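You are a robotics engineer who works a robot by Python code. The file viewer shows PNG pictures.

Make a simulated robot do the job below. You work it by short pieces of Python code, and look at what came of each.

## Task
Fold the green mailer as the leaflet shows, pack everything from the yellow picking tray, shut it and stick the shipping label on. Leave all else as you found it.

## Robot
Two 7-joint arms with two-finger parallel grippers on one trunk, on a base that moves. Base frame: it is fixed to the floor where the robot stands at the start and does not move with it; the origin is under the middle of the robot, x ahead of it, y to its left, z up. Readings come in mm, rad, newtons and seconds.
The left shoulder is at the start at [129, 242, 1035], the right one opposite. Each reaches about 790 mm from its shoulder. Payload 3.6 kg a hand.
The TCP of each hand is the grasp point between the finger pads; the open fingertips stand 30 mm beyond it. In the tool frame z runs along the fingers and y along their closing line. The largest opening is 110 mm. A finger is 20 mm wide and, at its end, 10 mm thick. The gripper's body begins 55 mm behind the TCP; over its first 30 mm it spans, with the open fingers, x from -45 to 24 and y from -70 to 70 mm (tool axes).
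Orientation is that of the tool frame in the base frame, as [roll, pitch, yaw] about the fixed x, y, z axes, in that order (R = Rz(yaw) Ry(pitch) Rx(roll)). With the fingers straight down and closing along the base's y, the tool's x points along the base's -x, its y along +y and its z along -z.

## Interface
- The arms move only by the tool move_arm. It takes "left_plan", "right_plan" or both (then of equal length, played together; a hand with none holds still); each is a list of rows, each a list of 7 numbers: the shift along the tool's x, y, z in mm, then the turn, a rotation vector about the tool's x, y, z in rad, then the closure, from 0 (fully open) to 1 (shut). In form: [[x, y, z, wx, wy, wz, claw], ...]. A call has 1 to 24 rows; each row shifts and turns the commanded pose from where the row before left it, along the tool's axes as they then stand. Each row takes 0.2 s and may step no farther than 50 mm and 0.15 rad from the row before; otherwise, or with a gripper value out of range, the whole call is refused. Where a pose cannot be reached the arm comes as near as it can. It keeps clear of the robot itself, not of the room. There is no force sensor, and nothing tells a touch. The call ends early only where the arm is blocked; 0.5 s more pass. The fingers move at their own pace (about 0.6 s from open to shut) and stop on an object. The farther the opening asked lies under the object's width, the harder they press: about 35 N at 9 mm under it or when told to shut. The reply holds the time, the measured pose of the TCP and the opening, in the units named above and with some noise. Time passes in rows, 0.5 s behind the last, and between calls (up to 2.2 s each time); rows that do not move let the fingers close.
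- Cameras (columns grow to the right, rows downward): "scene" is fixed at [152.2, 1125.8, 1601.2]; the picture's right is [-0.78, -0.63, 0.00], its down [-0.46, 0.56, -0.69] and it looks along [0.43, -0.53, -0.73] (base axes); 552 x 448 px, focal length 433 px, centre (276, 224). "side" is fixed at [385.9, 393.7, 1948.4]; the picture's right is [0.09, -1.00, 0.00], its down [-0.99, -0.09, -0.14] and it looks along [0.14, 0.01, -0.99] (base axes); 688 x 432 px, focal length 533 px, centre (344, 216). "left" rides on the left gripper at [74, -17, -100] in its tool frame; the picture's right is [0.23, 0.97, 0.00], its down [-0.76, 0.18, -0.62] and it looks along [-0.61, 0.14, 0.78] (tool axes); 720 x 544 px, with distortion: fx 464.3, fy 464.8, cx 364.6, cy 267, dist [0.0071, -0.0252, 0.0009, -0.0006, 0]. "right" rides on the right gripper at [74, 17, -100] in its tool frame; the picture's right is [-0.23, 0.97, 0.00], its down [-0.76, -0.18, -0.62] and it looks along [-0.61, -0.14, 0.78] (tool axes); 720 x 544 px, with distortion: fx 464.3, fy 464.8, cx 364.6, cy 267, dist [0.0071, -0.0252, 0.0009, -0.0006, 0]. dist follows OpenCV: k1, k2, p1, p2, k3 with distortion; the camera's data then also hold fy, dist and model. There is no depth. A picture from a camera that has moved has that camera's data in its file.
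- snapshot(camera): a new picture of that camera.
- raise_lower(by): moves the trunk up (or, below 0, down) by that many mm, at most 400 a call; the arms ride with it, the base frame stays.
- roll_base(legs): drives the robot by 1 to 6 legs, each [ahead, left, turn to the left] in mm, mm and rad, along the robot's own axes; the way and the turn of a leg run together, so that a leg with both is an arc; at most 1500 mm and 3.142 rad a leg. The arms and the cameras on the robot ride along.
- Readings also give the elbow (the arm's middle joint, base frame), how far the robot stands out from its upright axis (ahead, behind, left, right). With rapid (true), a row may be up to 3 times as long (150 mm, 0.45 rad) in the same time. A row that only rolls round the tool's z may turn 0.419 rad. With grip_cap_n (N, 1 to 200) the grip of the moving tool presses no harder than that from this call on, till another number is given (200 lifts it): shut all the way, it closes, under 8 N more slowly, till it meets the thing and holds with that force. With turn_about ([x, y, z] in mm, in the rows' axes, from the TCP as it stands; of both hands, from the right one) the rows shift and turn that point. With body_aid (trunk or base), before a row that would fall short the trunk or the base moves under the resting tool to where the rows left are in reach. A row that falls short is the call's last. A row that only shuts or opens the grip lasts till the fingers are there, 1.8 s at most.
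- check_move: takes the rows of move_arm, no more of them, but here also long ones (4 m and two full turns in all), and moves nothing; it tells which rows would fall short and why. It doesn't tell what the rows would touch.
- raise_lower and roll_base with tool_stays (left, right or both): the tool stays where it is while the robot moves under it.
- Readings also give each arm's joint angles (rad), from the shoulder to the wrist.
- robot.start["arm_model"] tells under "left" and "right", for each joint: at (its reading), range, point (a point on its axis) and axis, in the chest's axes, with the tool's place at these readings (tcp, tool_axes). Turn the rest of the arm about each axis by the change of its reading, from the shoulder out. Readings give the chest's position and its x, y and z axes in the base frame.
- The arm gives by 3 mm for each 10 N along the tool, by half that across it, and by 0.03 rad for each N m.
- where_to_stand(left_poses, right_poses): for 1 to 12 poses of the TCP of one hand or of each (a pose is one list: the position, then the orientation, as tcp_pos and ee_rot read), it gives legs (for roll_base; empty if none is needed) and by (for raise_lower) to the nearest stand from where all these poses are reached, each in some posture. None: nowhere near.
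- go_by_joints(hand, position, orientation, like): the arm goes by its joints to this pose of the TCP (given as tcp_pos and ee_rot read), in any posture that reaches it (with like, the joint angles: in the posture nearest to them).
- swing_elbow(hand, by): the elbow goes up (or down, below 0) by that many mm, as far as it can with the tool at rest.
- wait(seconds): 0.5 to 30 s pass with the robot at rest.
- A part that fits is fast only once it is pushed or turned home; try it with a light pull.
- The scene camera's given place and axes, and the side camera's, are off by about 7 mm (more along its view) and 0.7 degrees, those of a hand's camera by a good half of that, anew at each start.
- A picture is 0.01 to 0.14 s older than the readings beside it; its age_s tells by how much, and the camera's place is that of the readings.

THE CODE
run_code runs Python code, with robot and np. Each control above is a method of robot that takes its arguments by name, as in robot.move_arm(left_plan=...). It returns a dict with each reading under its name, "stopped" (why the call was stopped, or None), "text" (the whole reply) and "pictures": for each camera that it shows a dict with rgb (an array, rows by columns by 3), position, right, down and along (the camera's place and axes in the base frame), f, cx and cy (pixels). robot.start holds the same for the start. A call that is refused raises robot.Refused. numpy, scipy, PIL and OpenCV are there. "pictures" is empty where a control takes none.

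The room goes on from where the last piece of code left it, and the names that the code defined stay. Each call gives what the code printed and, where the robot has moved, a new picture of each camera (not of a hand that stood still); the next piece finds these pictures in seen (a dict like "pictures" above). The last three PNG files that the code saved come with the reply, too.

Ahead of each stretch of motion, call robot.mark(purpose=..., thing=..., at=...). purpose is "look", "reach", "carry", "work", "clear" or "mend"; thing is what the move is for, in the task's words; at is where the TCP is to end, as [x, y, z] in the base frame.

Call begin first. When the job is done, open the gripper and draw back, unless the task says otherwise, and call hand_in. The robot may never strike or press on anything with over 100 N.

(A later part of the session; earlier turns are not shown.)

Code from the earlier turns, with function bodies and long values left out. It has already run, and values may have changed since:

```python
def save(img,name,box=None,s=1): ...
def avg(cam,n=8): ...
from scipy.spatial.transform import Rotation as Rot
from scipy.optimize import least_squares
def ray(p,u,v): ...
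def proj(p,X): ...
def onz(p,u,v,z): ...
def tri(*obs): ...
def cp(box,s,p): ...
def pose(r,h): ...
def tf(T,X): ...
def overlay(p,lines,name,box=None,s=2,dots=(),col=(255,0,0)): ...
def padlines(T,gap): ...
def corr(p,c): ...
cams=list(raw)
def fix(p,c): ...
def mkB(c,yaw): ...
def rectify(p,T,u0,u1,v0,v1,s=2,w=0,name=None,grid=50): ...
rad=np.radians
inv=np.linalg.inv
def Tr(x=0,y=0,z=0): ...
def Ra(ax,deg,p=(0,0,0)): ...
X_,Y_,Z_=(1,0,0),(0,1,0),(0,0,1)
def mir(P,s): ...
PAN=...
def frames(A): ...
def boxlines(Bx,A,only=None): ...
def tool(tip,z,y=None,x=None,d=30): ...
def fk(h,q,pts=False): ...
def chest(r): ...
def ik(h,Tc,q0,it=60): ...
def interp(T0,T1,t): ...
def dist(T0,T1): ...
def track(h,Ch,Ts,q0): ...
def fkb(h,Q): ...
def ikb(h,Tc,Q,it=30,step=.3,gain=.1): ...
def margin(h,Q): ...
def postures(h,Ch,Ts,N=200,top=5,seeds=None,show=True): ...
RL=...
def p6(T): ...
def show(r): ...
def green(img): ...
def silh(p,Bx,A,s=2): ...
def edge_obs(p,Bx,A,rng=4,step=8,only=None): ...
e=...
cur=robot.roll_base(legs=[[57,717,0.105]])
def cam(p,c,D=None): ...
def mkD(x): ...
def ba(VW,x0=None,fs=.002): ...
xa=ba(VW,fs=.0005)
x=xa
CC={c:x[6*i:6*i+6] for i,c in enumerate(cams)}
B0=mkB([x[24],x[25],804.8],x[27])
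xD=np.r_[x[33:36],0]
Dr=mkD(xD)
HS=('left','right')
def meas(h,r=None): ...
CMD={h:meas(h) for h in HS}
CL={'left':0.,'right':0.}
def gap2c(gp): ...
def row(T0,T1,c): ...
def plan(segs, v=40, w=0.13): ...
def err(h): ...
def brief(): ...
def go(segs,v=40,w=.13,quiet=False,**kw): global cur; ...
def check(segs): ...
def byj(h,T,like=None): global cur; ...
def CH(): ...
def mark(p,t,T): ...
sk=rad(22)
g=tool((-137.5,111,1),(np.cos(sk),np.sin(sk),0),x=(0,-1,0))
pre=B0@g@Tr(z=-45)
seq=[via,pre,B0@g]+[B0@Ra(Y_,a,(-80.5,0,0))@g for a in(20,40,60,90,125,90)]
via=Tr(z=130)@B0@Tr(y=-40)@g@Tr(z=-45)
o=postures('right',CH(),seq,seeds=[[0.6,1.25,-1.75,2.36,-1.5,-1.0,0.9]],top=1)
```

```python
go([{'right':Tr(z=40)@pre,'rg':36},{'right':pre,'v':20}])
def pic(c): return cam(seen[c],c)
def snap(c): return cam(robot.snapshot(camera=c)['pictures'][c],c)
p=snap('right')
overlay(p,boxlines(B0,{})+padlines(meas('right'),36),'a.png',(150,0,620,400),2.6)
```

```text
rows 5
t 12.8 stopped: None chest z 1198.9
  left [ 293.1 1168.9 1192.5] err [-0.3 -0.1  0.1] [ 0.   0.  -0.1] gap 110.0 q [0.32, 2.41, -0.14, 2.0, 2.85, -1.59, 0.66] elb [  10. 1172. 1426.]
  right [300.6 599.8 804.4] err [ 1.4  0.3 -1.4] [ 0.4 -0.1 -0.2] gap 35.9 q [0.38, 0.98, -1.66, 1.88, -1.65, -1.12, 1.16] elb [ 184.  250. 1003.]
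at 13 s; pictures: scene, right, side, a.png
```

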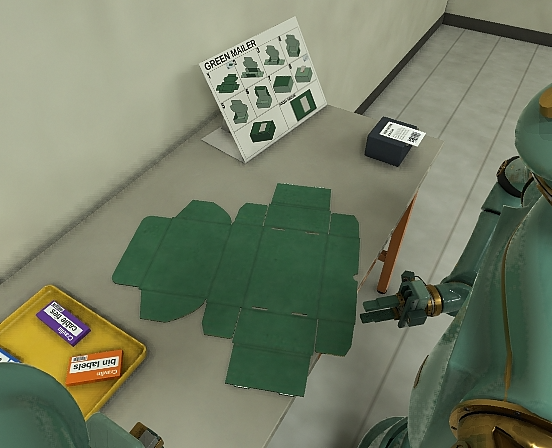

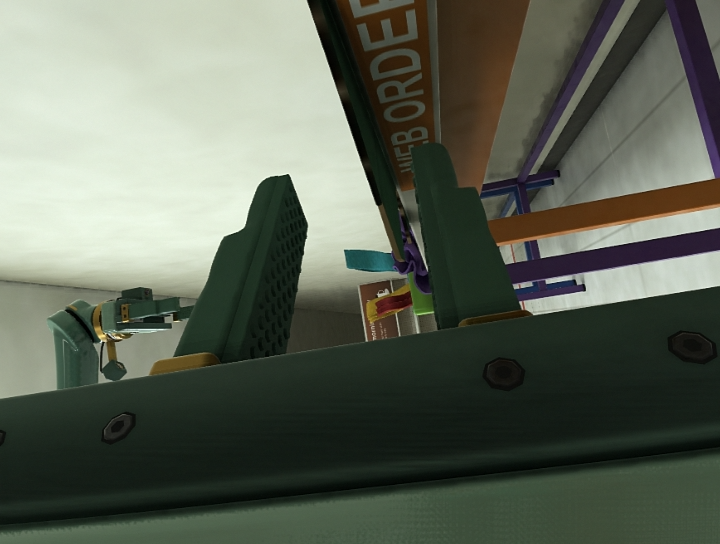

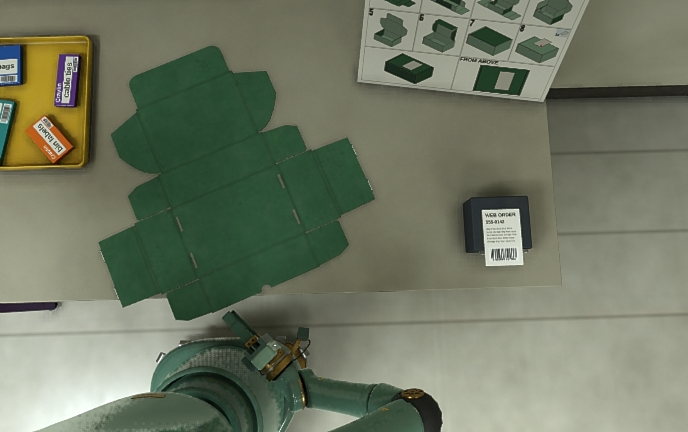

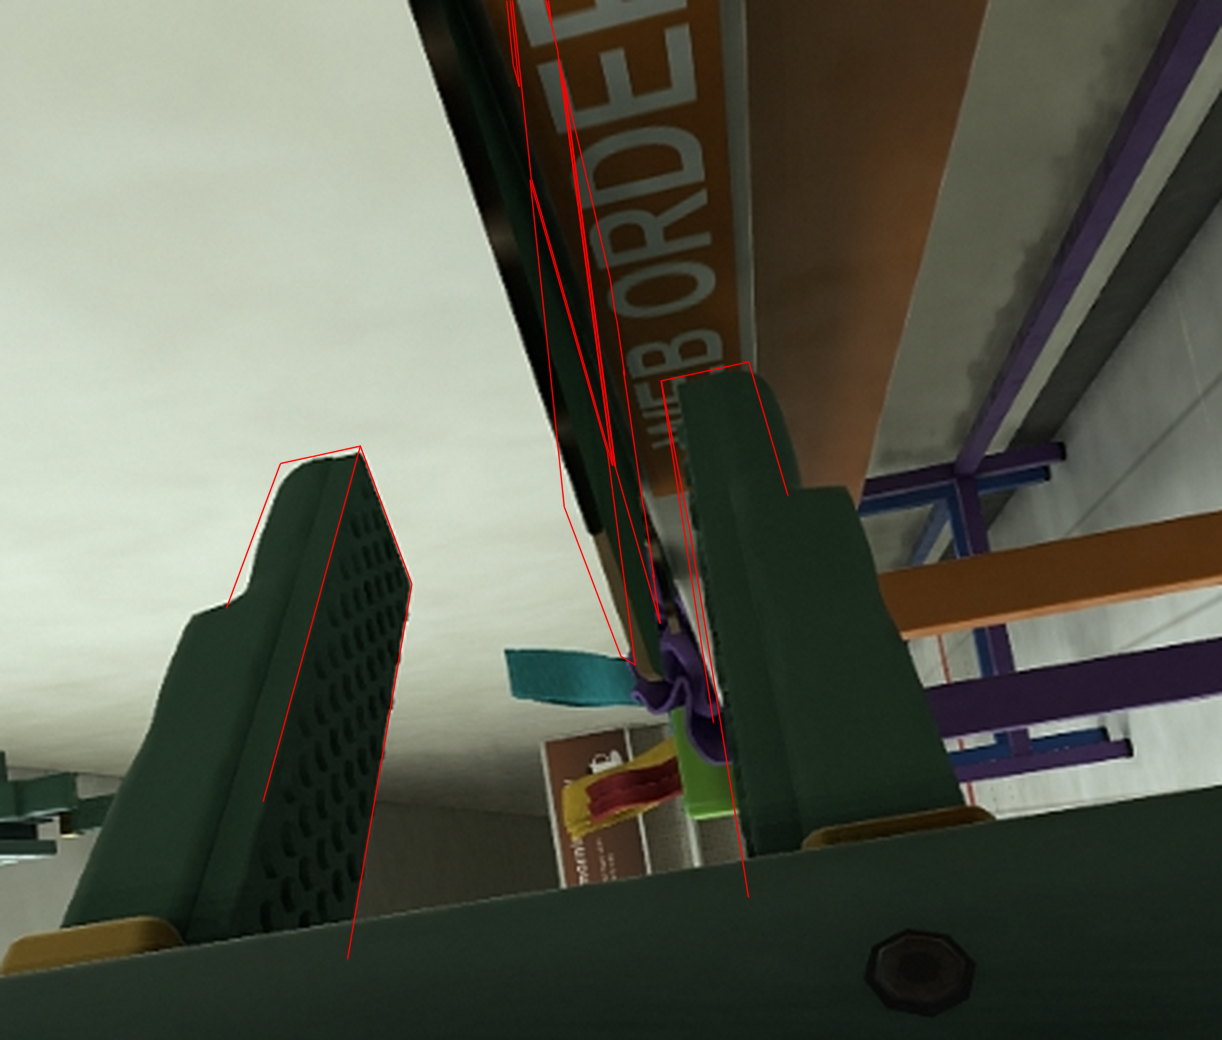

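```python
Bi=inv(B0)
for uv in [(590,533),(410,0),(500,266),(632,672)]:
    o_,d_=ray(p,*cp((150,0),2.6,uv)); o_=tf(Bi,o_); d_=Bi[:3,:3]@d_
    print(uv,'at u=-161',o_+d_*(-161-o_[0])/d_[0],' at v=122',o_+d_*(122-o_[1])/d_[1])
print(o_)
```

```text
(590, 533) at u=-161 [-161.   126.9   -2.8]  at v=122 [-164.7  122.    -3.4]
(410, 0) at u=-161 [-161.    43.    -2.6]  at v=122 [-19.9 122.   21.2]
(500, 266) at u=-161 [-161.    74.6   -2.7]  at v=122 [-105.   122.     6.8]
(632, 672) at u=-161 [-161.   169.9   -2. ]  at v=122 [-189.1  122.    -6.9]
[-271.7  -19.   -21.3]
at 13 s; pictures: none, as the robot has not moved
```

```python
def boxw(T,x0,x1,y0,y1,z0,z1):
    c=lambda i,j,k:[(x0,x1)[i],(y0,y1)[j],(z0,z1)[k]]
    return [tf(T,[c(0,0,k),c(1,0,k),c(1,1,k),c(0,1,k),c(0,0,k)]) for k in(0,1)]+[tf(T,[c(i,j,0),c(i,j,1)]) for i in(0,1) for j in(0,1)]
def fing(h):
    T=meas(h); gp=cur[h+'_finger_gap']/2
    return boxw(T,-10,10,gp,gp+10,-30,30)+boxw(T,-10,10,-gp-10,-gp,-30,30)
a=avg('side',4); b=avg('scene',4)
overlay(cam(a,'side'),boxlines(B0,{})+fing('right'),'a.png',(170,270,290,380),9)
overlay(cam(b,'scene'),boxlines(B0,{})+fing('right'),'b.png',(320,260,440,370),9)
```

```text
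at 13 s; pictures: a.png, b.png
```

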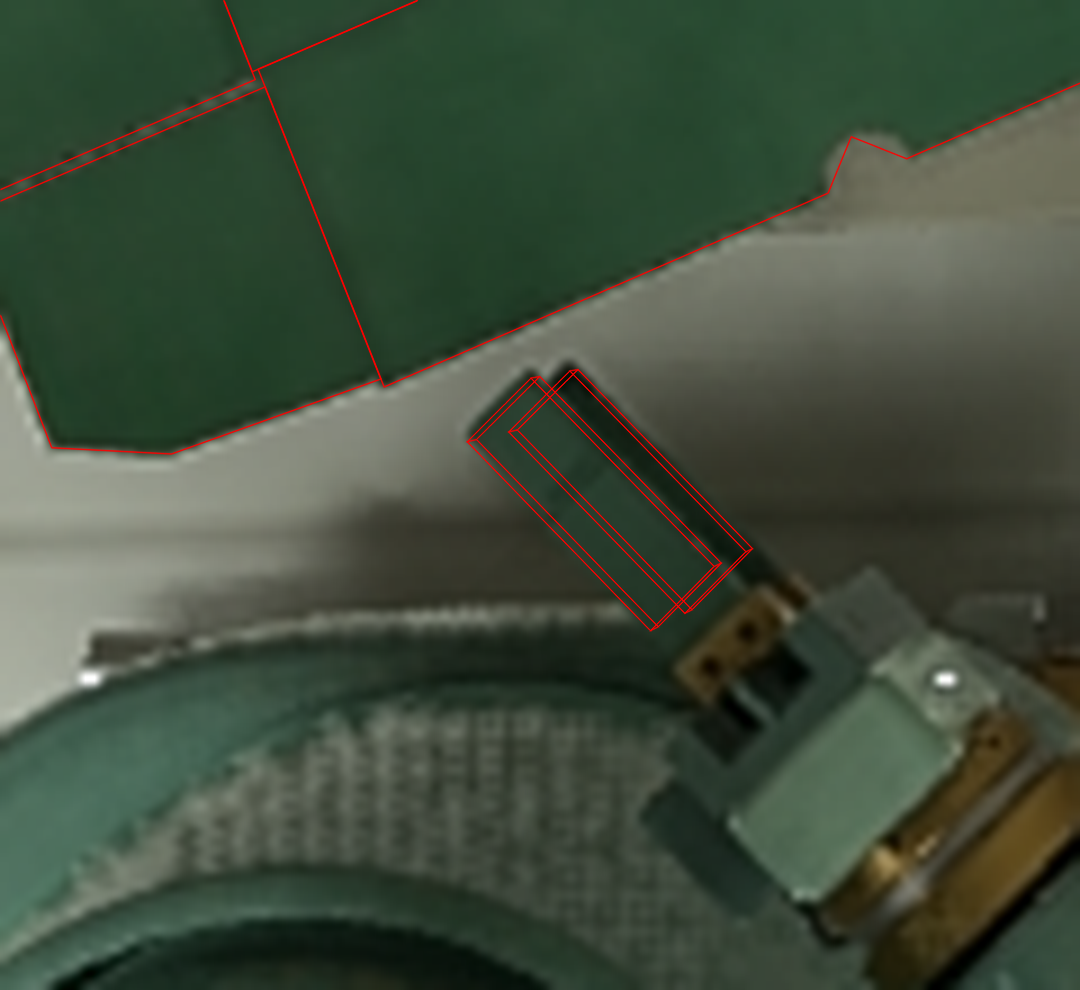

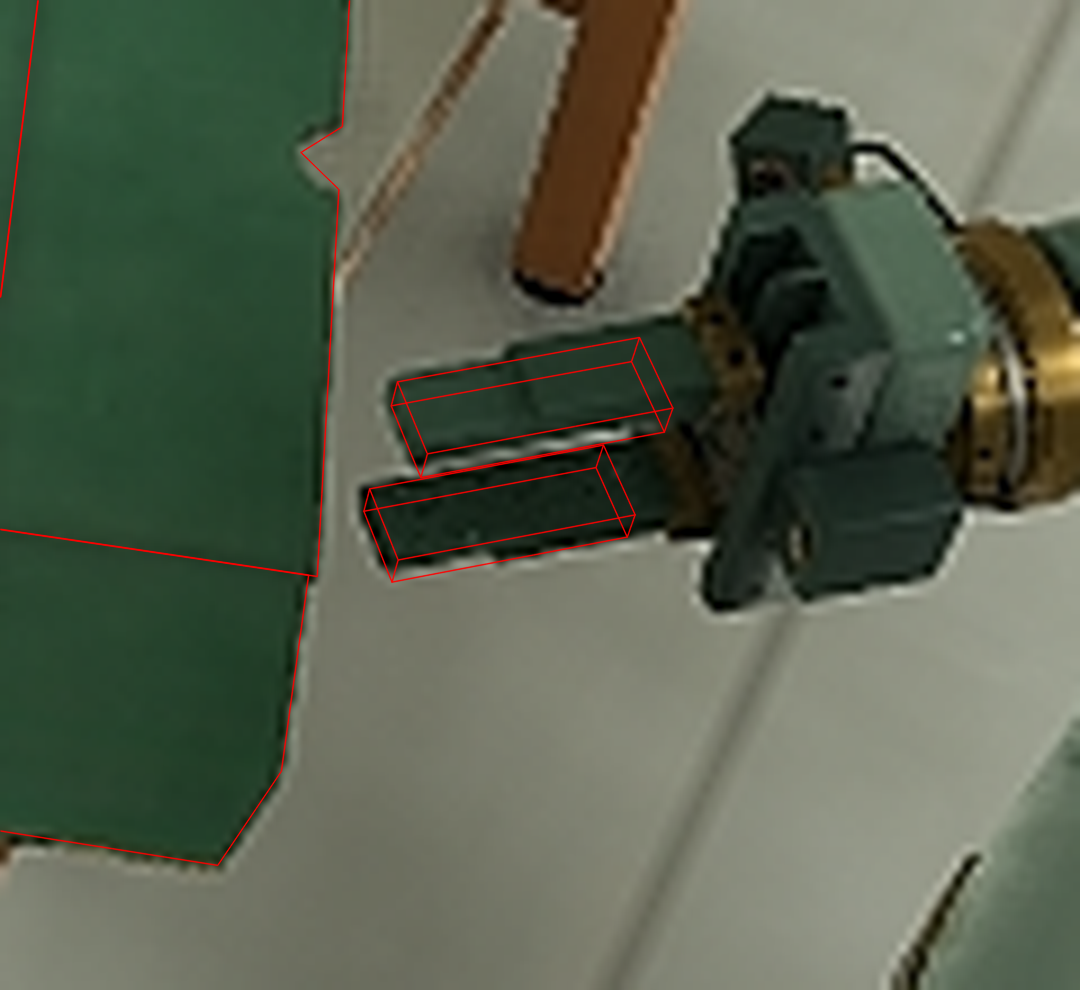

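```python
def cam(p,c,D=None):
    q=corr(p,CC[c])
    if c in('left','right'):
        D=Dr if D is None else D
        q['position']=tf(D,q['position'])
        for k in('right','down','along'): q[k]=D[:3,:3]@q[k]
    else: q['position']=q['position']+np.array([0,0,-2.7])
    return q
B0[2,3]=802.1; ZT=800.6
g=tool((-139,111,1),(np.cos(sk),np.sin(sk),0),x=(0,-1,0))
mark('reach','green mailer, front wall',B0@g)
go([{'right':B0@g,'v':16},{'rg':0}])
```

```text
rows 4
t 14.3 stopped: None chest z 1198.9
  left [ 294.2 1168.5 1191.7] err [ 0.8 -0.5 -0.7] [0. 0. 0.] gap 110.0 q [0.32, 2.41, -0.14, 2.0, 2.85, -1.59, 0.66] elb [  10. 1172. 1426.]
  right [325.8 632.3 802. ] err [-0.7 -1.3 -1.1] [ 0.2  0.1 -0.2] gap 2.6 q [0.42, 0.89, -1.63, 1.86, -1.6, -1.03, 1.09] elb [196. 274. 985.]
at 14 s; pictures: scene, right, side
```

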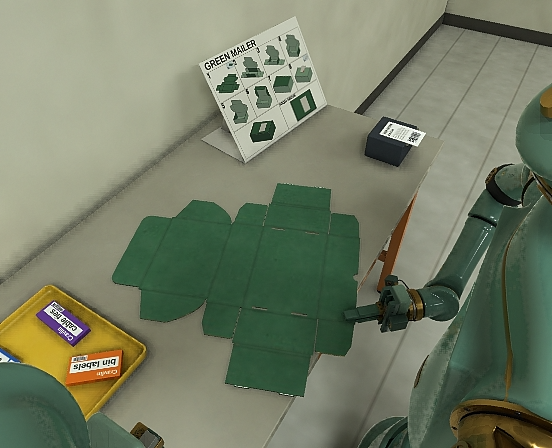

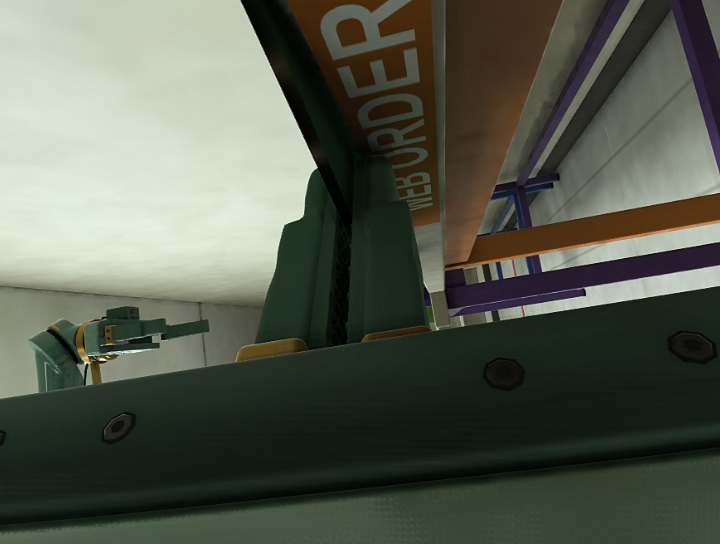

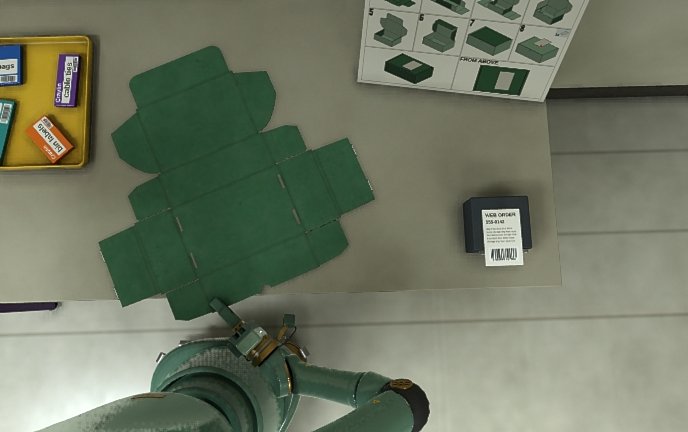

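```python
def FW(a,lift=2.2): return Tr(z=lift*min(1,a/45))@B0@Ra(Y_,a,(-80.5,0,0))@g
mark('work','green mailer, front wall',FW(115))
go([{'right':FW(a)} for a in np.linspace(0,115,18)[1:]])
overlay(snap('scene'),boxlines(B0,{'F':115}),'a.png',(200,160,420,410),4)
```

```text
rows 17
t 18.2 stopped: None chest z 1200.1
  left [ 295.  1168.6 1192.3] err [ 1.6 -0.4 -0.1] [ 0.1  0.  -0.1] gap 110.0 q [0.31, 2.41, -0.14, 2.0, 2.84, -1.59, 0.66] elb [   9. 1174. 1426.]
  right [435.3 693.3 881.1] err [ 0.2  0.5 -1. ] [ 0.3 -0.3 -0.1] gap 2.6 q [1.56, 0.39, -1.87, 1.44, 2.52, -1.56, -0.49] elb [ 410.  429. 1146.]
at 18 s; pictures: scene, right, side, a.png
```

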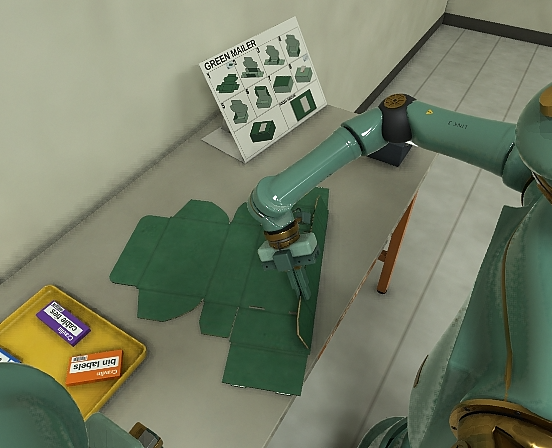

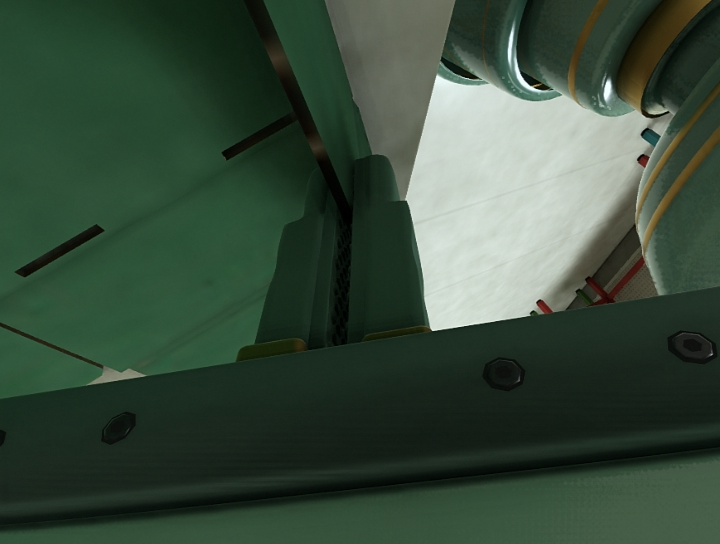

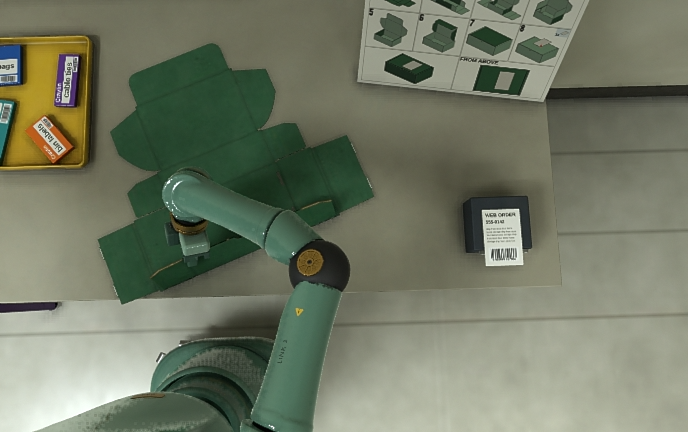

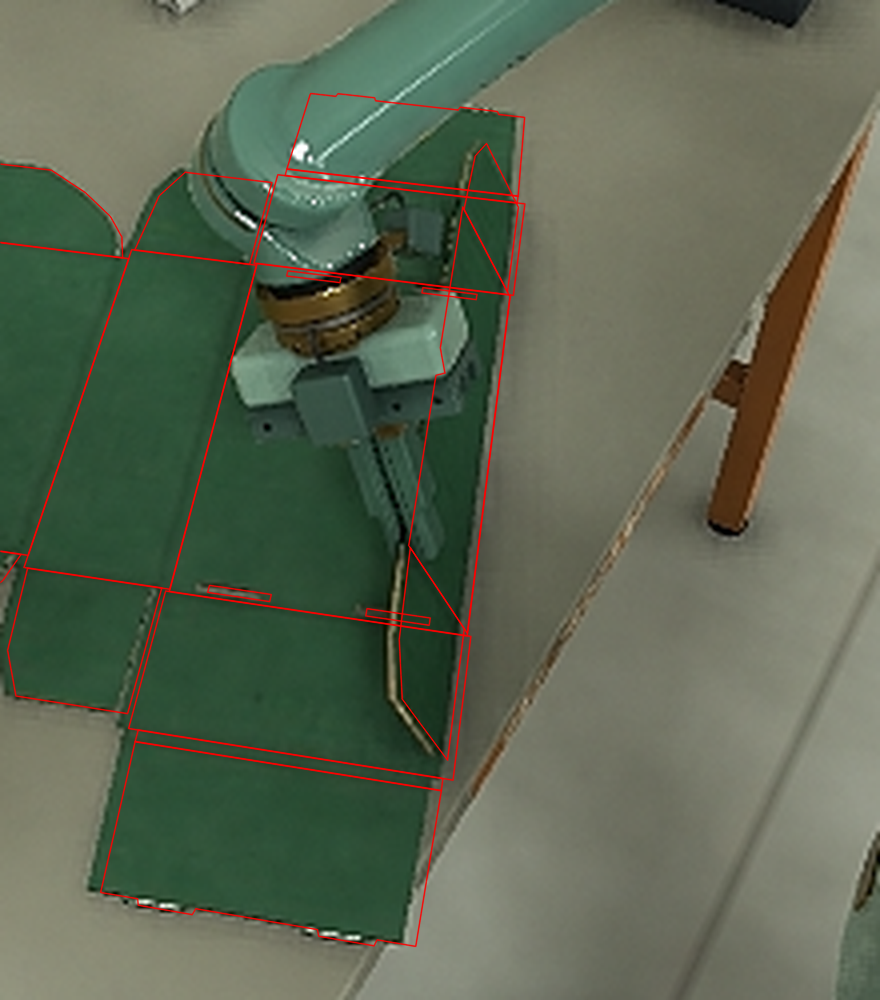

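```python
mark('work','green mailer, front wall',FW(90))
go([{'right':FW(108,1.5)},{'right':FW(101,1)},{'right':FW(95,0),'rg':60},{'right':FW(90,0)}])
def fit(ps,Bx,A,free=(),pose_free='xyr',rngs=(7,4,3),pts=(),only=None,quiet=False):
    # pts: (picture,panel,(u,v),(px,py))
    idx={'x':0,'y':1,'z':2,'a':3,'b':4,'r':5}; pi=[idx[c] for c in pose_free]; A=dict(A)
    def un(x):
        d=np.zeros(6); d[pi]=x[:len(pi)]; T=Tr(*d[:3]); T[:3,:3]=Rot.from_rotvec(rad(d[3:])).as_matrix()
        return Bx@T,dict(A,**{k:A.get(k,0)+x[len(pi)+i] for i,k in enumerate(free)})
    x=np.zeros(len(pi)+len(free))
    for rg_ in rngs:
        b,a=un(x); EO=[edge_obs(p,b,a,rg_,only=only) if rg_ else [] for p in ps]
        def res(x):
            b,a=un(x); Fr=frames(a); r=[]
            for p,e in zip(ps,EO):
                if e:
                    Xs=np.array([Fr[o[0]][:3,:3]@o[1]+Fr[o[0]][:3,3] for o in e])
                    r+=list(((proj(p,tf(b,Xs))-np.array([o[2] for o in e]))*np.array([o[3] for o in e])).sum(1)+.2)
            for p,k,uv,px in pts: r+=list(3*(proj(p,tf(b@Fr[k],[uv[0],uv[1],0]))[0]-px))
            return np.r_[r,x*.02]
        s=least_squares(res,x,loss='soft_l1',f_scale=1.); x=s.x
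    b,a=un(x)
    if not quiet:
        sd=np.sqrt(np.diag(inv(s.jac.T@s.jac)))
        print('n',[len(e) for e in EO],'rms %.2f'%np.sqrt(np.mean(s.fun**2)),'pos',b[:3,3],'rpy',np.degrees(Rot.from_matrix(b[:3,:3]).as_euler('xyz')),{k:(round(float(a[k]),1),round(float(sd[len(pi)+i]),1)) for i,k in enumerate(free)})
    return b,a
ps=[snap('scene'),snap('side')]
B1,A=fit(ps,B0,{'F':90},only=['lid','tuck','dL','dR','iL','iR','eKL','eKR'])
overlay(ps[0],boxlines(B1,A),'a.png',(200,160,420,410),4)
overlay(snap('right'),boxlines(B1,A),'b.png',None,1.6)
```

```text
rows 4
t 19.5 stopped: None chest z 1200.4
  left [ 295.  1168.7 1192.2] err [ 1.6 -0.3 -0.2] [0. 0. 0.] gap 110.0 q [0.31, 2.41, -0.14, 2.0, 2.84, -1.59, 0.66] elb [   9. 1174. 1426.]
  right [403.2 677.3 887.9] err [ 0.   1.9 -0.5] [-0.2  0.1 -0.1] gap 59.7 q [1.58, 0.66, -1.87, 1.98, 1.88, -1.13, -0.38] elb [ 384.  350. 1158.]
n [167, 183] rms 0.41 pos [536.7 633.3 802.1] rpy [ 0.   0.  26.7] {}
at 20 s; pictures: scene, right, side, a.png, b.png
```

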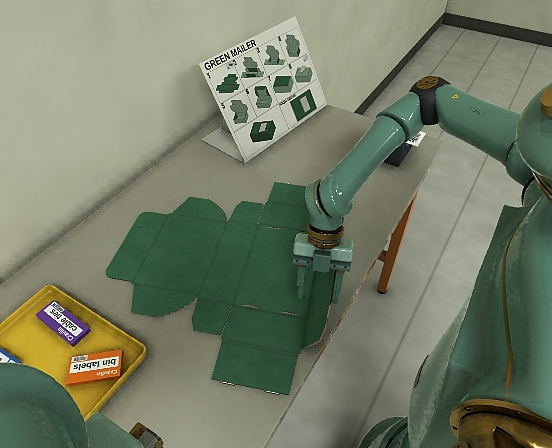

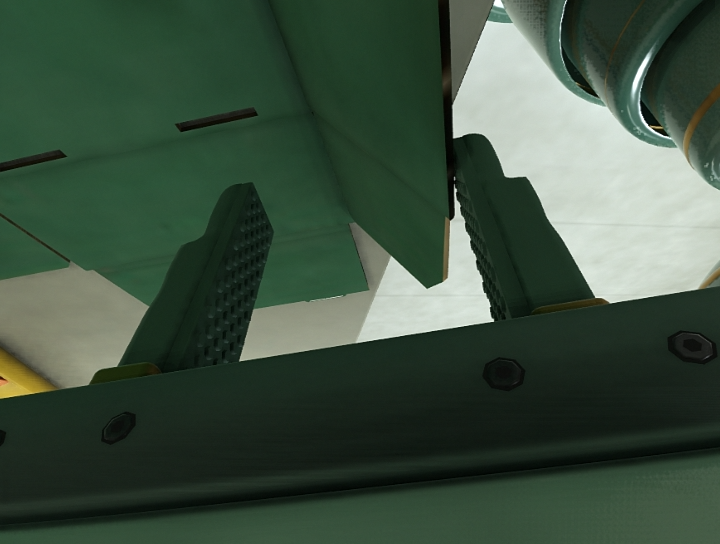

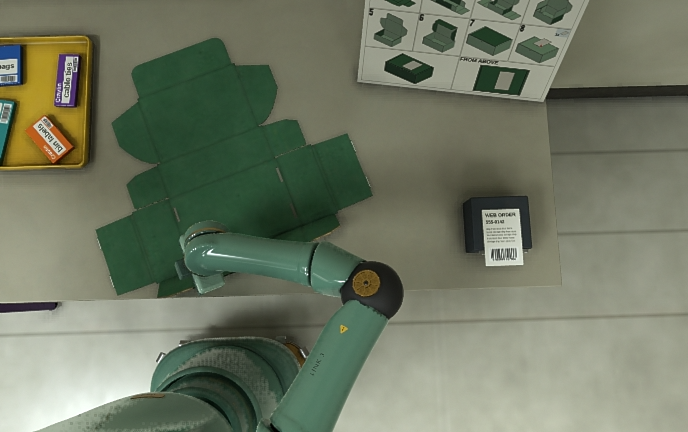

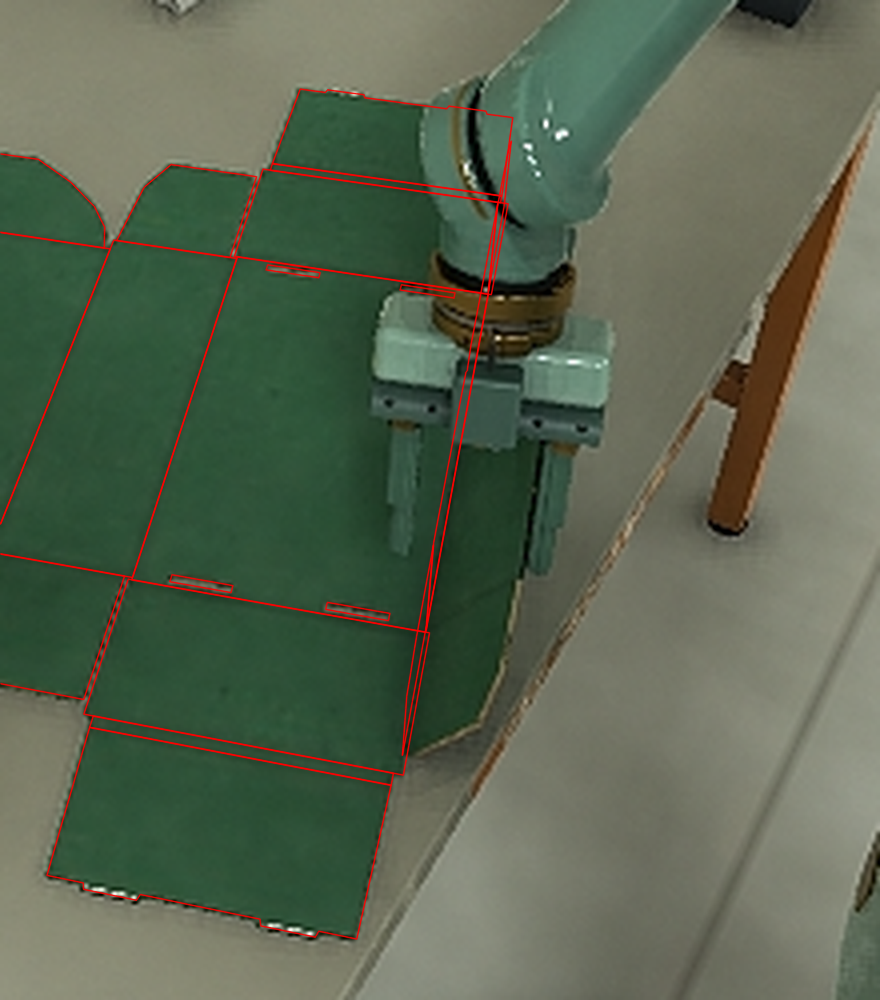

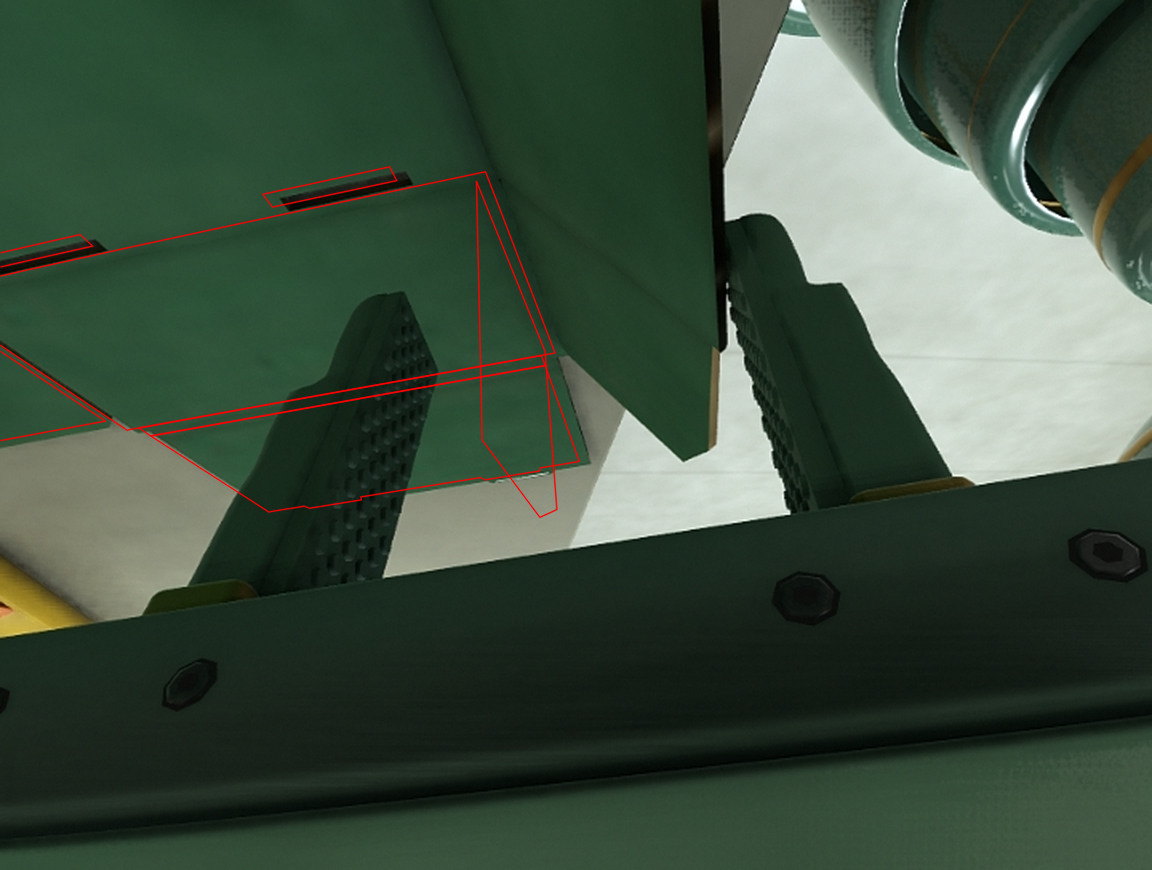

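```python
pr=snap('right')
pt=[(pr,'F',(-161,122),(716/1.6,350/1.6)),(pr,'eFL',(-143,198),(684/1.6,461/1.6)),(pr,'base',(-26,120.5),(288/1.6,212/1.6)),(pr,'base',(-60,120.5),(412/1.6,185/1.6)),(pr,'iL',(-75,291),(590/1.6,463/1.6))]
B1,A=fit([snap('scene'),snap('side')],B1,{'F':55},free=['F'],pts=pt)
B1h,Ah=fit([],B1,A,free=['F'],pts=pt,rngs=(0,),pose_free='xyzr')
overlay(pr,boxlines(B1,A),'b.png',None,1.6)
overlay(snap('scene'),boxlines(B1,A),'a.png',(200,160,420,410),4)
```

```text
n [191, 222] rms 2.76 pos [535.9 633.8 802.1] rpy [ 0.   0.  26.7] {'F': (55.2, 0.3)}
n [] rms 1.77 pos [533.6 634.7 802.8] rpy [ 0.   0.  27.3] {'F': (55.1, 0.4)}
at 20 s; pictures: b.png, a.png
```

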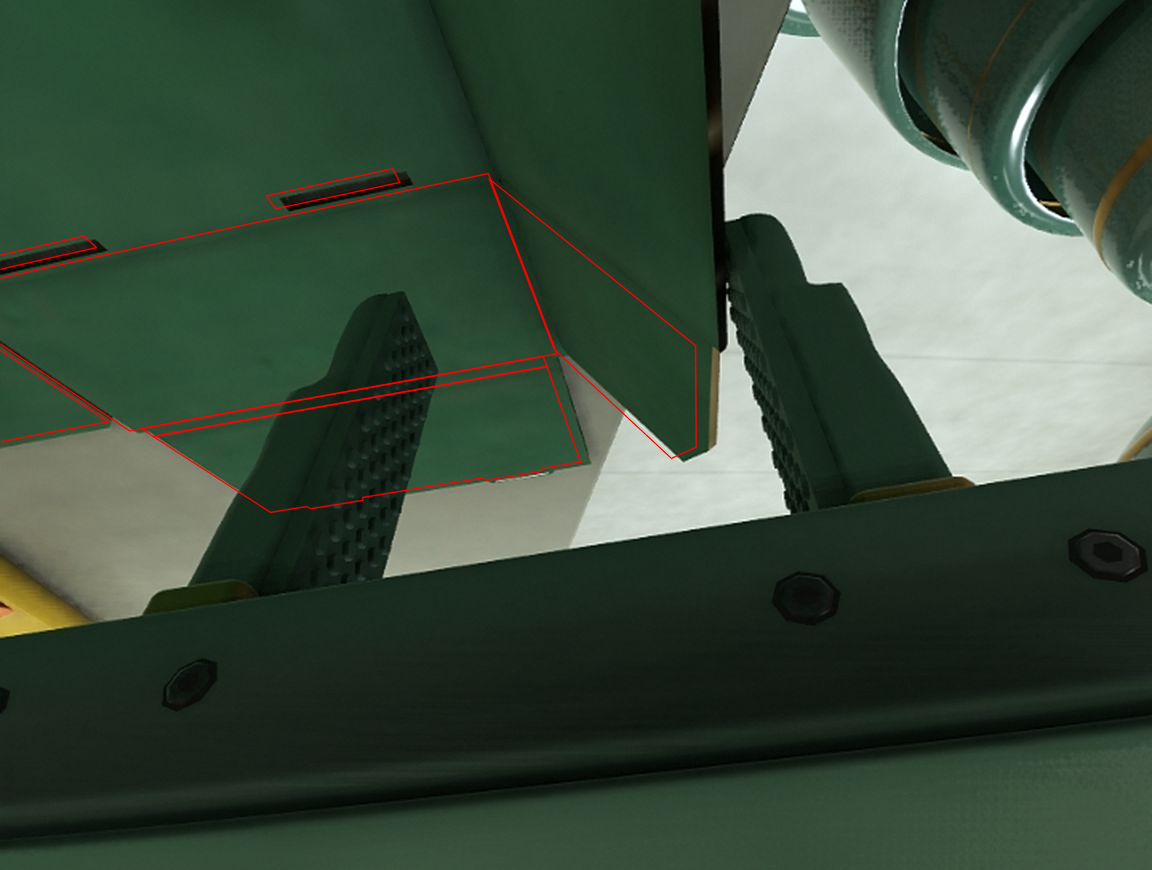

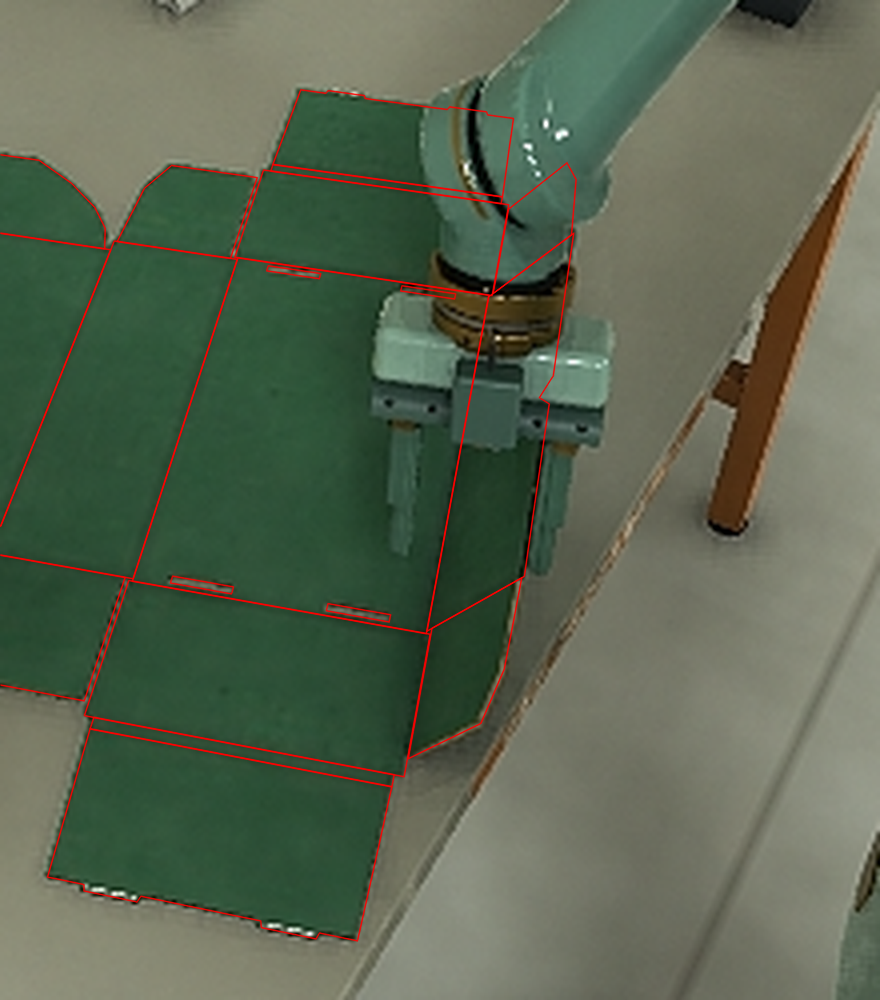

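```python
B1=interp(B1,B1h,.6); B1[2,3]=802.1
g1=tool((-118,105,0),(np.cos(sk),np.sin(sk),0),x=(0,-1,0))
def FW1(a,Bx=None,lift=0): return Tr(z=lift)@(B1 if Bx is None else Bx)@Ra(Y_,a,(-80.5,0,0))@g1
mark('reach','green mailer, front wall',FW1(48))
go([{'right':FW1(48),'w':.11}])
pr=snap('right'); ps=[snap('scene'),snap('side')]
for a0 in(30,42,55): fit(ps,B1,{'F':a0},free=['F'],rngs=(7,5,3))
```

```text
rows 7
t 21.4 stopped: None chest z 1200.4
  left [ 294.8 1168.6 1192.4] err [ 1.4 -0.4  0. ] [0. 0. 0.] gap 110.0 q [0.31, 2.41, -0.14, 2.0, 2.84, -1.59, 0.66] elb [   9. 1174. 1426.]
  right [383.  661.1 850.6] err [ 1.7 -0.3 -0. ] [ 0. -0.  0.] gap 59.7 q [1.04, 0.93, -1.74, 2.29, 0.37, -0.86, -0.0] elb [ 298.  270. 1070.]
n [231, 220] rms 0.40 pos [537.2 633.6 802.1] rpy [ 0.   0.  26.6] {'F': (57.5, 0.3)}
n [242, 243] rms 0.42 pos [537.2 633.7 802.1] rpy [ 0.   0.  26.6] {'F': (57.0, 0.3)}
n [242, 243] rms 0.42 pos [537.2 633.7 802.1] rpy [ 0.   0.  26.6] {'F': (57.0, 0.3)}
at 21 s; pictures: scene, right, side
```

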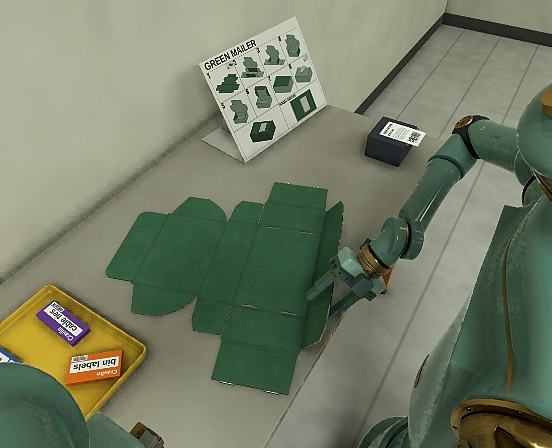

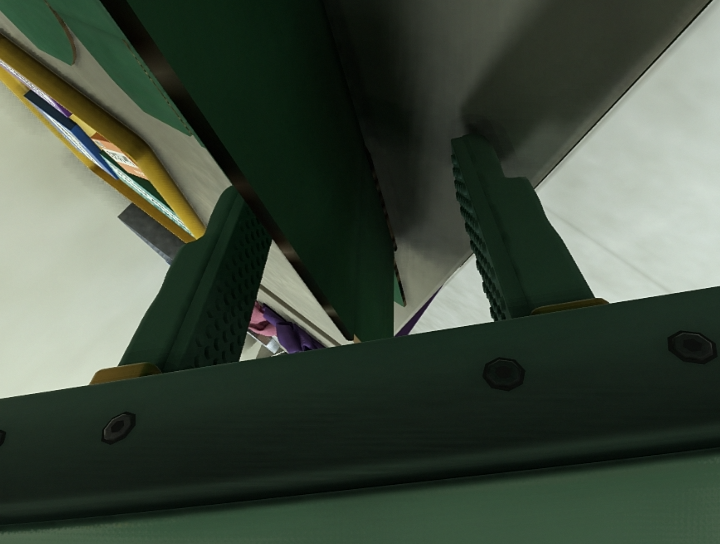

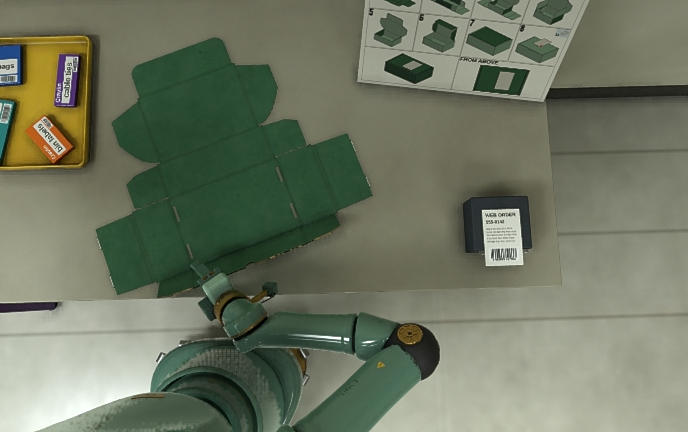

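```python
B1,A=fit(ps,B1,{'F':57},free=['F']); B1=Tr(-1,.5)@B1
def surf(x0,x1,y0,y1,z0,z1,s=7):
    ax=[np.linspace(a,b,max(2,int(abs(b-a)/s)+2)) for a,b in((x0,x1),(y0,y1),(z0,z1))]
    G=np.stack(np.meshgrid(*ax,indexing='ij'),-1); m=np.ones(G.shape[:3],bool); m[1:-1,1:-1,1:-1]=False; return G[m]
def cyl(r,z0,z1): return np.array([[r*np.cos(t),r*np.sin(t),z] for t in np.linspace(0,6.28,32) for z in np.linspace(z0,z1,8)])
def parts(h,gap):
    s=1 if h=='right' else -1; a=gap/2; d={}
    for n,k in(('f+',1),('f-',-1)): d[n]=np.r_[surf(-10,10,k*a,k*(a+10),5,30,4),surf(-10,10,k*a,k*(a+15),-55,5,5)]
    d['body']=np.r_[surf(-24,24,-62,62,-108,-55),surf(-45,-24,-20,20,-108,-55)]
    d['cam']=surf(60,104,s*17-19,s*17+19,-132,-88); d['wrist']=np.r_[cyl(42,-160,-108),cyl(58,-250,-160)]
    return d
from matplotlib.path import Path as MP
def pdist(X,P):
    P=np.array(P,float); Q=np.roll(P,-1,0); e=Q-P; t=np.clip((((X[:,None,:2]-P)*e).sum(2))/(e*e).sum(1),0,1)
    d=np.linalg.norm(X[:,None,:2]-P-t[...,None]*e,axis=2).min(1); d[MP(P).contains_points(X[:,:2])]=0
    return np.hypot(d,X[:,2])
def clear(h,T,gap,Bx,A,lim=14,other=None,tag=''):
    Fr=frames(A); out=[]
    for n,X in parts(h,gap).items():
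        W=tf(T,X); on=W[:,0]>402-.1078*(W[:,1]-200)-2
        if on.any() and W[on,2].min()-ZT<lim: out.append('%s/table %.0f'%(n,W[on,2].min()-ZT))
        for k,(a,b,P) in PAN.items():
            d=pdist(tf(inv(Bx@Fr[k]),W),P).min()
            if d<lim: out.append('%s/%s %.0f'%(n,k,d))
    if other is not None:
        from scipy.spatial import cKDTree
        h2='left' if h=='right' else 'right'
        d=cKDTree(tf(other[0],np.concatenate(list(parts(h2,other[1]).values())))).query(tf(T,np.concatenate(list(parts(h,gap).values()))))[0].min(); out.append('hands %.0f'%d)
    print(tag,', '.join(out))
g1=tool((-125,103,-.5),(np.cos(sk),np.sin(sk),0),x=(0,-1,0))
B2=mkB([485,625,802.1],rad(26.5))
def Bm(a): return interp(B1,B2,np.clip((a-57)/70,0,1))
seq=[FW1(57)]+[FW1(a,Bm(a),1) for a in(75,90,110,130,147)]+[FW1(82,B2,1)]
for a,T in zip((57,75,90,110,130,147),seq): clear('right',T,3,Bm(a),{'F':a},25,tag=a)
clear('right',FW1(57),60,B1,{'F':57})
check([{'right':T} for T in seq]);
RL=lambda a: Ra(X_,a,(0,-123.5,-1.5))
sk2=rad(20); e=tool((121,160,-.5),(-np.sin(sk2),-np.cos(sk2),0),x=(1,0,0))
def EK(al,ep,roll=0,Bx=None): return (B2 if Bx is None else Bx)@RL(roll)@frames({'K':al,'eKL':ep})['eKL']@e
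B3=mkB([475,740,802.1],rad(8))
st_=[(0,0,12,B2),(20,10,6,B2),(45,15,0,B2),(90,0,0,B2),(120,-18,0,interp(B2,B3,.4)),(150,-30,0,B3),(172,-38,0,B3)]
for al,ep,ro,Bx in st_: clear('left',EK(al,ep,ro,Bx),3,Bx@RL(ro),{'K':al,'eKL':ep,'F':85,'lid':min(0,(150-al)*1.7)},25,tag=(al,ep))
seqL=[Tr(z=100)@EK(0,0,12)@Tr(z=-60),EK(0,0,12)@Tr(z=-60)]+[EK(*s_) for s_ in st_]
oL=postures('left',CH(),seqL,N=400,top=5)
```

```text
n [242, 243] rms 0.42 pos [537.2 633.7 802.1] rpy [ 0.   0.  26.6] {'F': (57.0, 0.3)}
Traceback (most recent call last):
  File "code26", line 13, in <module>
    from matplotlib.path import Path as MP
ModuleNotFoundError: No module named 'matplotlib'
at 21 s; pictures: none, as the robot has not moved
```

```python
def pdist(X,P):
    P=np.array(P,float); Q=np.roll(P,-1,0); e=Q-P; t=np.clip((((X[:,None,:2]-P)*e).sum(2))/(e*e).sum(1),0,1)
    d=np.linalg.norm(X[:,None,:2]-P-t[...,None]*e,axis=2).min(1)
    cr=((P[:,1]>X[:,1:2])!=(Q[:,1]>X[:,1:2]))&(X[:,0:1]<P[:,0]+e[:,0]*(X[:,1:2]-P[:,1])/np.where(e[:,1]==0,1e-9,e[:,1]))
    d[cr.sum(1)%2==1]=0
    return np.hypot(d,X[:,2])
from scipy.spatial import cKDTree
def clear(h,T,gap,Bx,A,lim=14,other=None,tag=''):
    Fr=frames(A); out=[]
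    for n,X in parts(h,gap).items():
        W=tf(T,X); on=W[:,0]>402-.1078*(W[:,1]-200)-2
        if on.any() and W[on,2].min()-ZT<lim: out.append('%s/table %.0f'%(n,W[on,2].min()-ZT))
        for k,(a,b,P) in PAN.items():
            d=pdist(tf(inv(Bx@Fr[k]),W),P).min()
            if d<lim: out.append('%s/%s %.0f'%(n,k,d))
    if other is not None:
        h2='left' if h=='right' else 'right'
        d=cKDTree(tf(other[0],np.concatenate(list(parts(h2,other[1]).values())))).query(tf(T,np.concatenate(list(parts(h,gap).values()))))[0].min(); out.append('hands %.0f'%d)
    print(tag,', '.join(out))
g1=tool((-125,103,-.5),(np.cos(sk),np.sin(sk),0),x=(0,-1,0))
B2=mkB([485,625,802.1],rad(26.5))
def Bm(a): return interp(B1,B2,np.clip((a-57)/70,0,1))
seq=[FW1(57)]+[FW1(a,Bm(a),1) for a in(75,90,110,130,147)]+[FW1(82,B2,1)]
for a,T in zip((57,75,90,110,130,147),seq): clear('right',T,3,Bm(a),{'F':a},22,tag=a)
clear('right',FW1(57),60,B1,{'F':57})
check([{'right':T} for T in seq]);
RL=lambda a: Ra(X_,a,(0,-123.5,-1.5))
sk2=rad(20); e=tool((121,160,-.5),(-np.sin(sk2),-np.cos(sk2),0),x=(1,0,0))
def EK(al,ep,roll=0,Bx=None): return (B2 if Bx is None else Bx)@RL(roll)@frames({'K':al,'eKL':ep})['eKL']@e
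B3=mkB([475,740,802.1],rad(8))
st_=[(0,0,12,B2),(20,10,6,B2),(45,15,0,B2),(90,0,0,B2),(120,-18,0,interp(B2,B3,.4)),(150,-30,0,B3),(172,-38,0,B3)]
for al,ep,ro,Bx in st_: clear('left',EK(al,ep,ro,Bx),3,Bx@RL(ro),{'K':al,'eKL':ep,'F':85,'lid':min(0,(150-al)*1.7)},22,tag=(al,ep))
seqL=[Tr(z=100)@EK(0,0,12)@Tr(z=-60),EK(0,0,12)@Tr(z=-60)]+[EK(*s_) for s_ in st_]
oL=postures('left',CH(),seqL,N=400,top=5)
```

```text
57 f+/F 2, f+/eFL 10, f-/F 1, f-/eFL 10
75 f+/F 2, f+/eFL 10, f-/F 1, f-/eFL 10
90 f+/F 2, f+/eFL 10, f-/F 1, f-/eFL 10
110 f+/F 2, f+/eFL 10, f-/F 1, f-/eFL 10
130 f+/F 3, f+/eFL 10, f-/F 0, f-/eFL 10
147 f+/F 3, f+/eFL 10, f-/table 15, f-/base 14, f-/F 0, f-/eFL 10, f-/oL 21, body/table 13, body/base 12
 f+/table 14
right hand would fall short: row 6 (row 6: joint 5 at its end (1 is at the shoulder); short by 5.0 mm and 0.07 rad; another posture of the arm reaches the last pose; with body_aid the robot looks for a place from which the rows are in reach)
(0, 0) f+/eKL 1, f-/eKL 2, body/table 14
(20, 10) f+/eKL 1, f-/eKL 2, body/table 20
(45, 15) f+/eKL 1, f-/eKL 2, body/table 15
(90, 0) f+/eKL 1, f-/eKL 2
(120, -18) f+/eKL 1, f-/eKL 2
(150, -30) f+/eKL 1, f-/eKL 2
(172, -38) f+/table 21, f+/eKL 1, f+/oL 19, f-/eKL 2, cam/dL 17
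 mg 0.21 err 0.000 jump 0.16 [0.78, 0.55, -0.55, 1.36, -1.53, 1.54, -0.17] -> [0.72, 0.79, -0.94, 1.67, -1.81, 0.88, -2.74] elb [ 210. 1130.  994.] [ 164. 1180. 1012.]
 mg 0.21 err 0.000 jump 0.15 [1.24, 0.79, -1.43, 1.36, -0.67, 1.16, -0.42] -> [0.88, 0.86, -1.18, 1.67, -1.65, 0.72, -2.71] elb [ 234. 1185. 1094.] [ 178. 1194. 1041.]
 mg 0.10 err 0.000 jump 0.21 [1.78, 0.66, -2.36, 1.36, -2.33, -1.19, 2.83] -> [1.71, 0.72, -2.39, 1.67, -2.58, -0.26, -0.78] elb [ 282. 1163. 1196.] [ 267. 1179. 1179.]
 mg 0.02 err 0.162 jump 1.13 [0.69, 0.35, -0.22, 1.36, 2.36, -1.84, -2.19] -> [1.13, 0.89, -1.53, 1.67, -1.38, 0.52, -2.73] elb [ 211. 1080.  961.] [ 200. 1203. 1080.]
 mg 0.02 err 0.187 jump 1.15 [1.78, -0.33, 2.36, 1.36, 0.11, -2.79, -2.87] -> [1.13, 0.89, -1.53, 1.67, -1.38, 0.52, -2.73] elb [ 357.  915. 1200.] [ 200. 1203. 1080.]
at 21 s; pictures: scene, side
```

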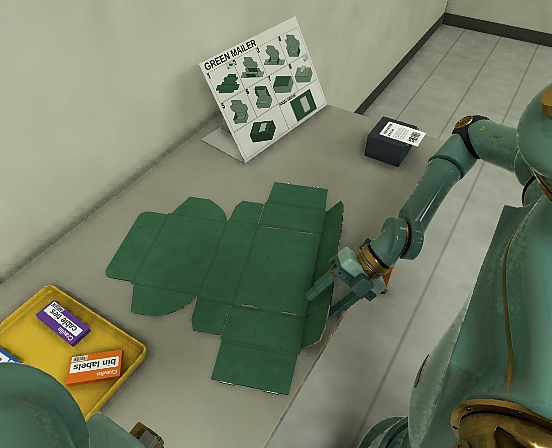

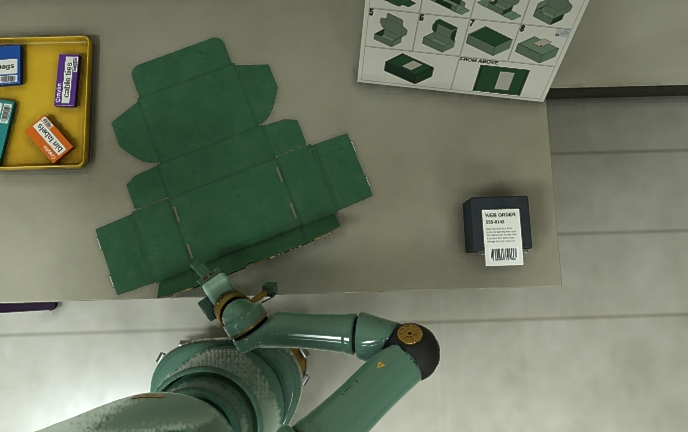

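```python
for skd,(bx,by_,yw) in [(22,(485,660,26.5)),(30,(485,625,26.5)),(28,(485,650,26.5)),(22,(470,640,28))]:
    g1=tool((-131,104,-.5),(np.cos(rad(skd)),np.sin(rad(skd)),0),x=(0,-1,0)); B2=mkB([bx,by_,802.1],rad(yw))
    print(skd,bx,by_,yw); clear('right',FW1(149,B2,1),3,B2,{'F':149},12)
    check([{'right':T} for T in [FW1(57)]+[FW1(a,Bm(a),1) for a in(75,90,110,130,140,149)]+[FW1(82,B2,1),B2@RL(12)@inv(B2)@FW1(82,B2,1)]]);
```

```text
22 485 660 26.5
 f+/F 3, f+/eFL 9, f-/F 0, f-/eFL 9, body/table 12, body/base 10
right hand would fall short: row 7 (row 7: joint 5, 6 at its end (1 is at the shoulder); short by 4.0 mm and 0.07 rad; another posture of the arm reaches the last pose; with body_aid the robot looks for a place from which the rows are in reach)
30 485 625 26.5
 f+/F 3, f+/eFL 10, f-/F 0, f-/eFL 9, body/table 8, body/base 6
right hand would fall short: row 7 (row 7: joint 5 at its end (1 is at the shoulder); short by 6.0 mm and 0.087 rad; another posture of the arm reaches the last pose; with body_aid the robot looks for a place from which the rows are in reach)
28 485 650 26.5
 f+/F 3, f+/eFL 10, f-/F 0, f-/eFL 9, body/table 9, body/base 7
right hand would fall short: row 7 (row 7: joint 5, 6 at its end (1 is at the shoulder); short by 4.0 mm and 0.07 rad; another posture of the arm reaches the last pose; with body_aid the robot looks for a place from which the rows are in reach)
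22 470 640 28
 f+/F 3, f+/eFL 9, f-/F 0, f-/eFL 9, body/table 12, body/base 10
right hand would fall short: row 7 (row 7: joint 5 at its end (1 is at the shoulder); short by 6.0 mm and 0.087 rad; another posture of the arm reaches the last pose; with body_aid the robot looks for a place from which the rows are in reach)
at 21 s; pictures: scene, side
```

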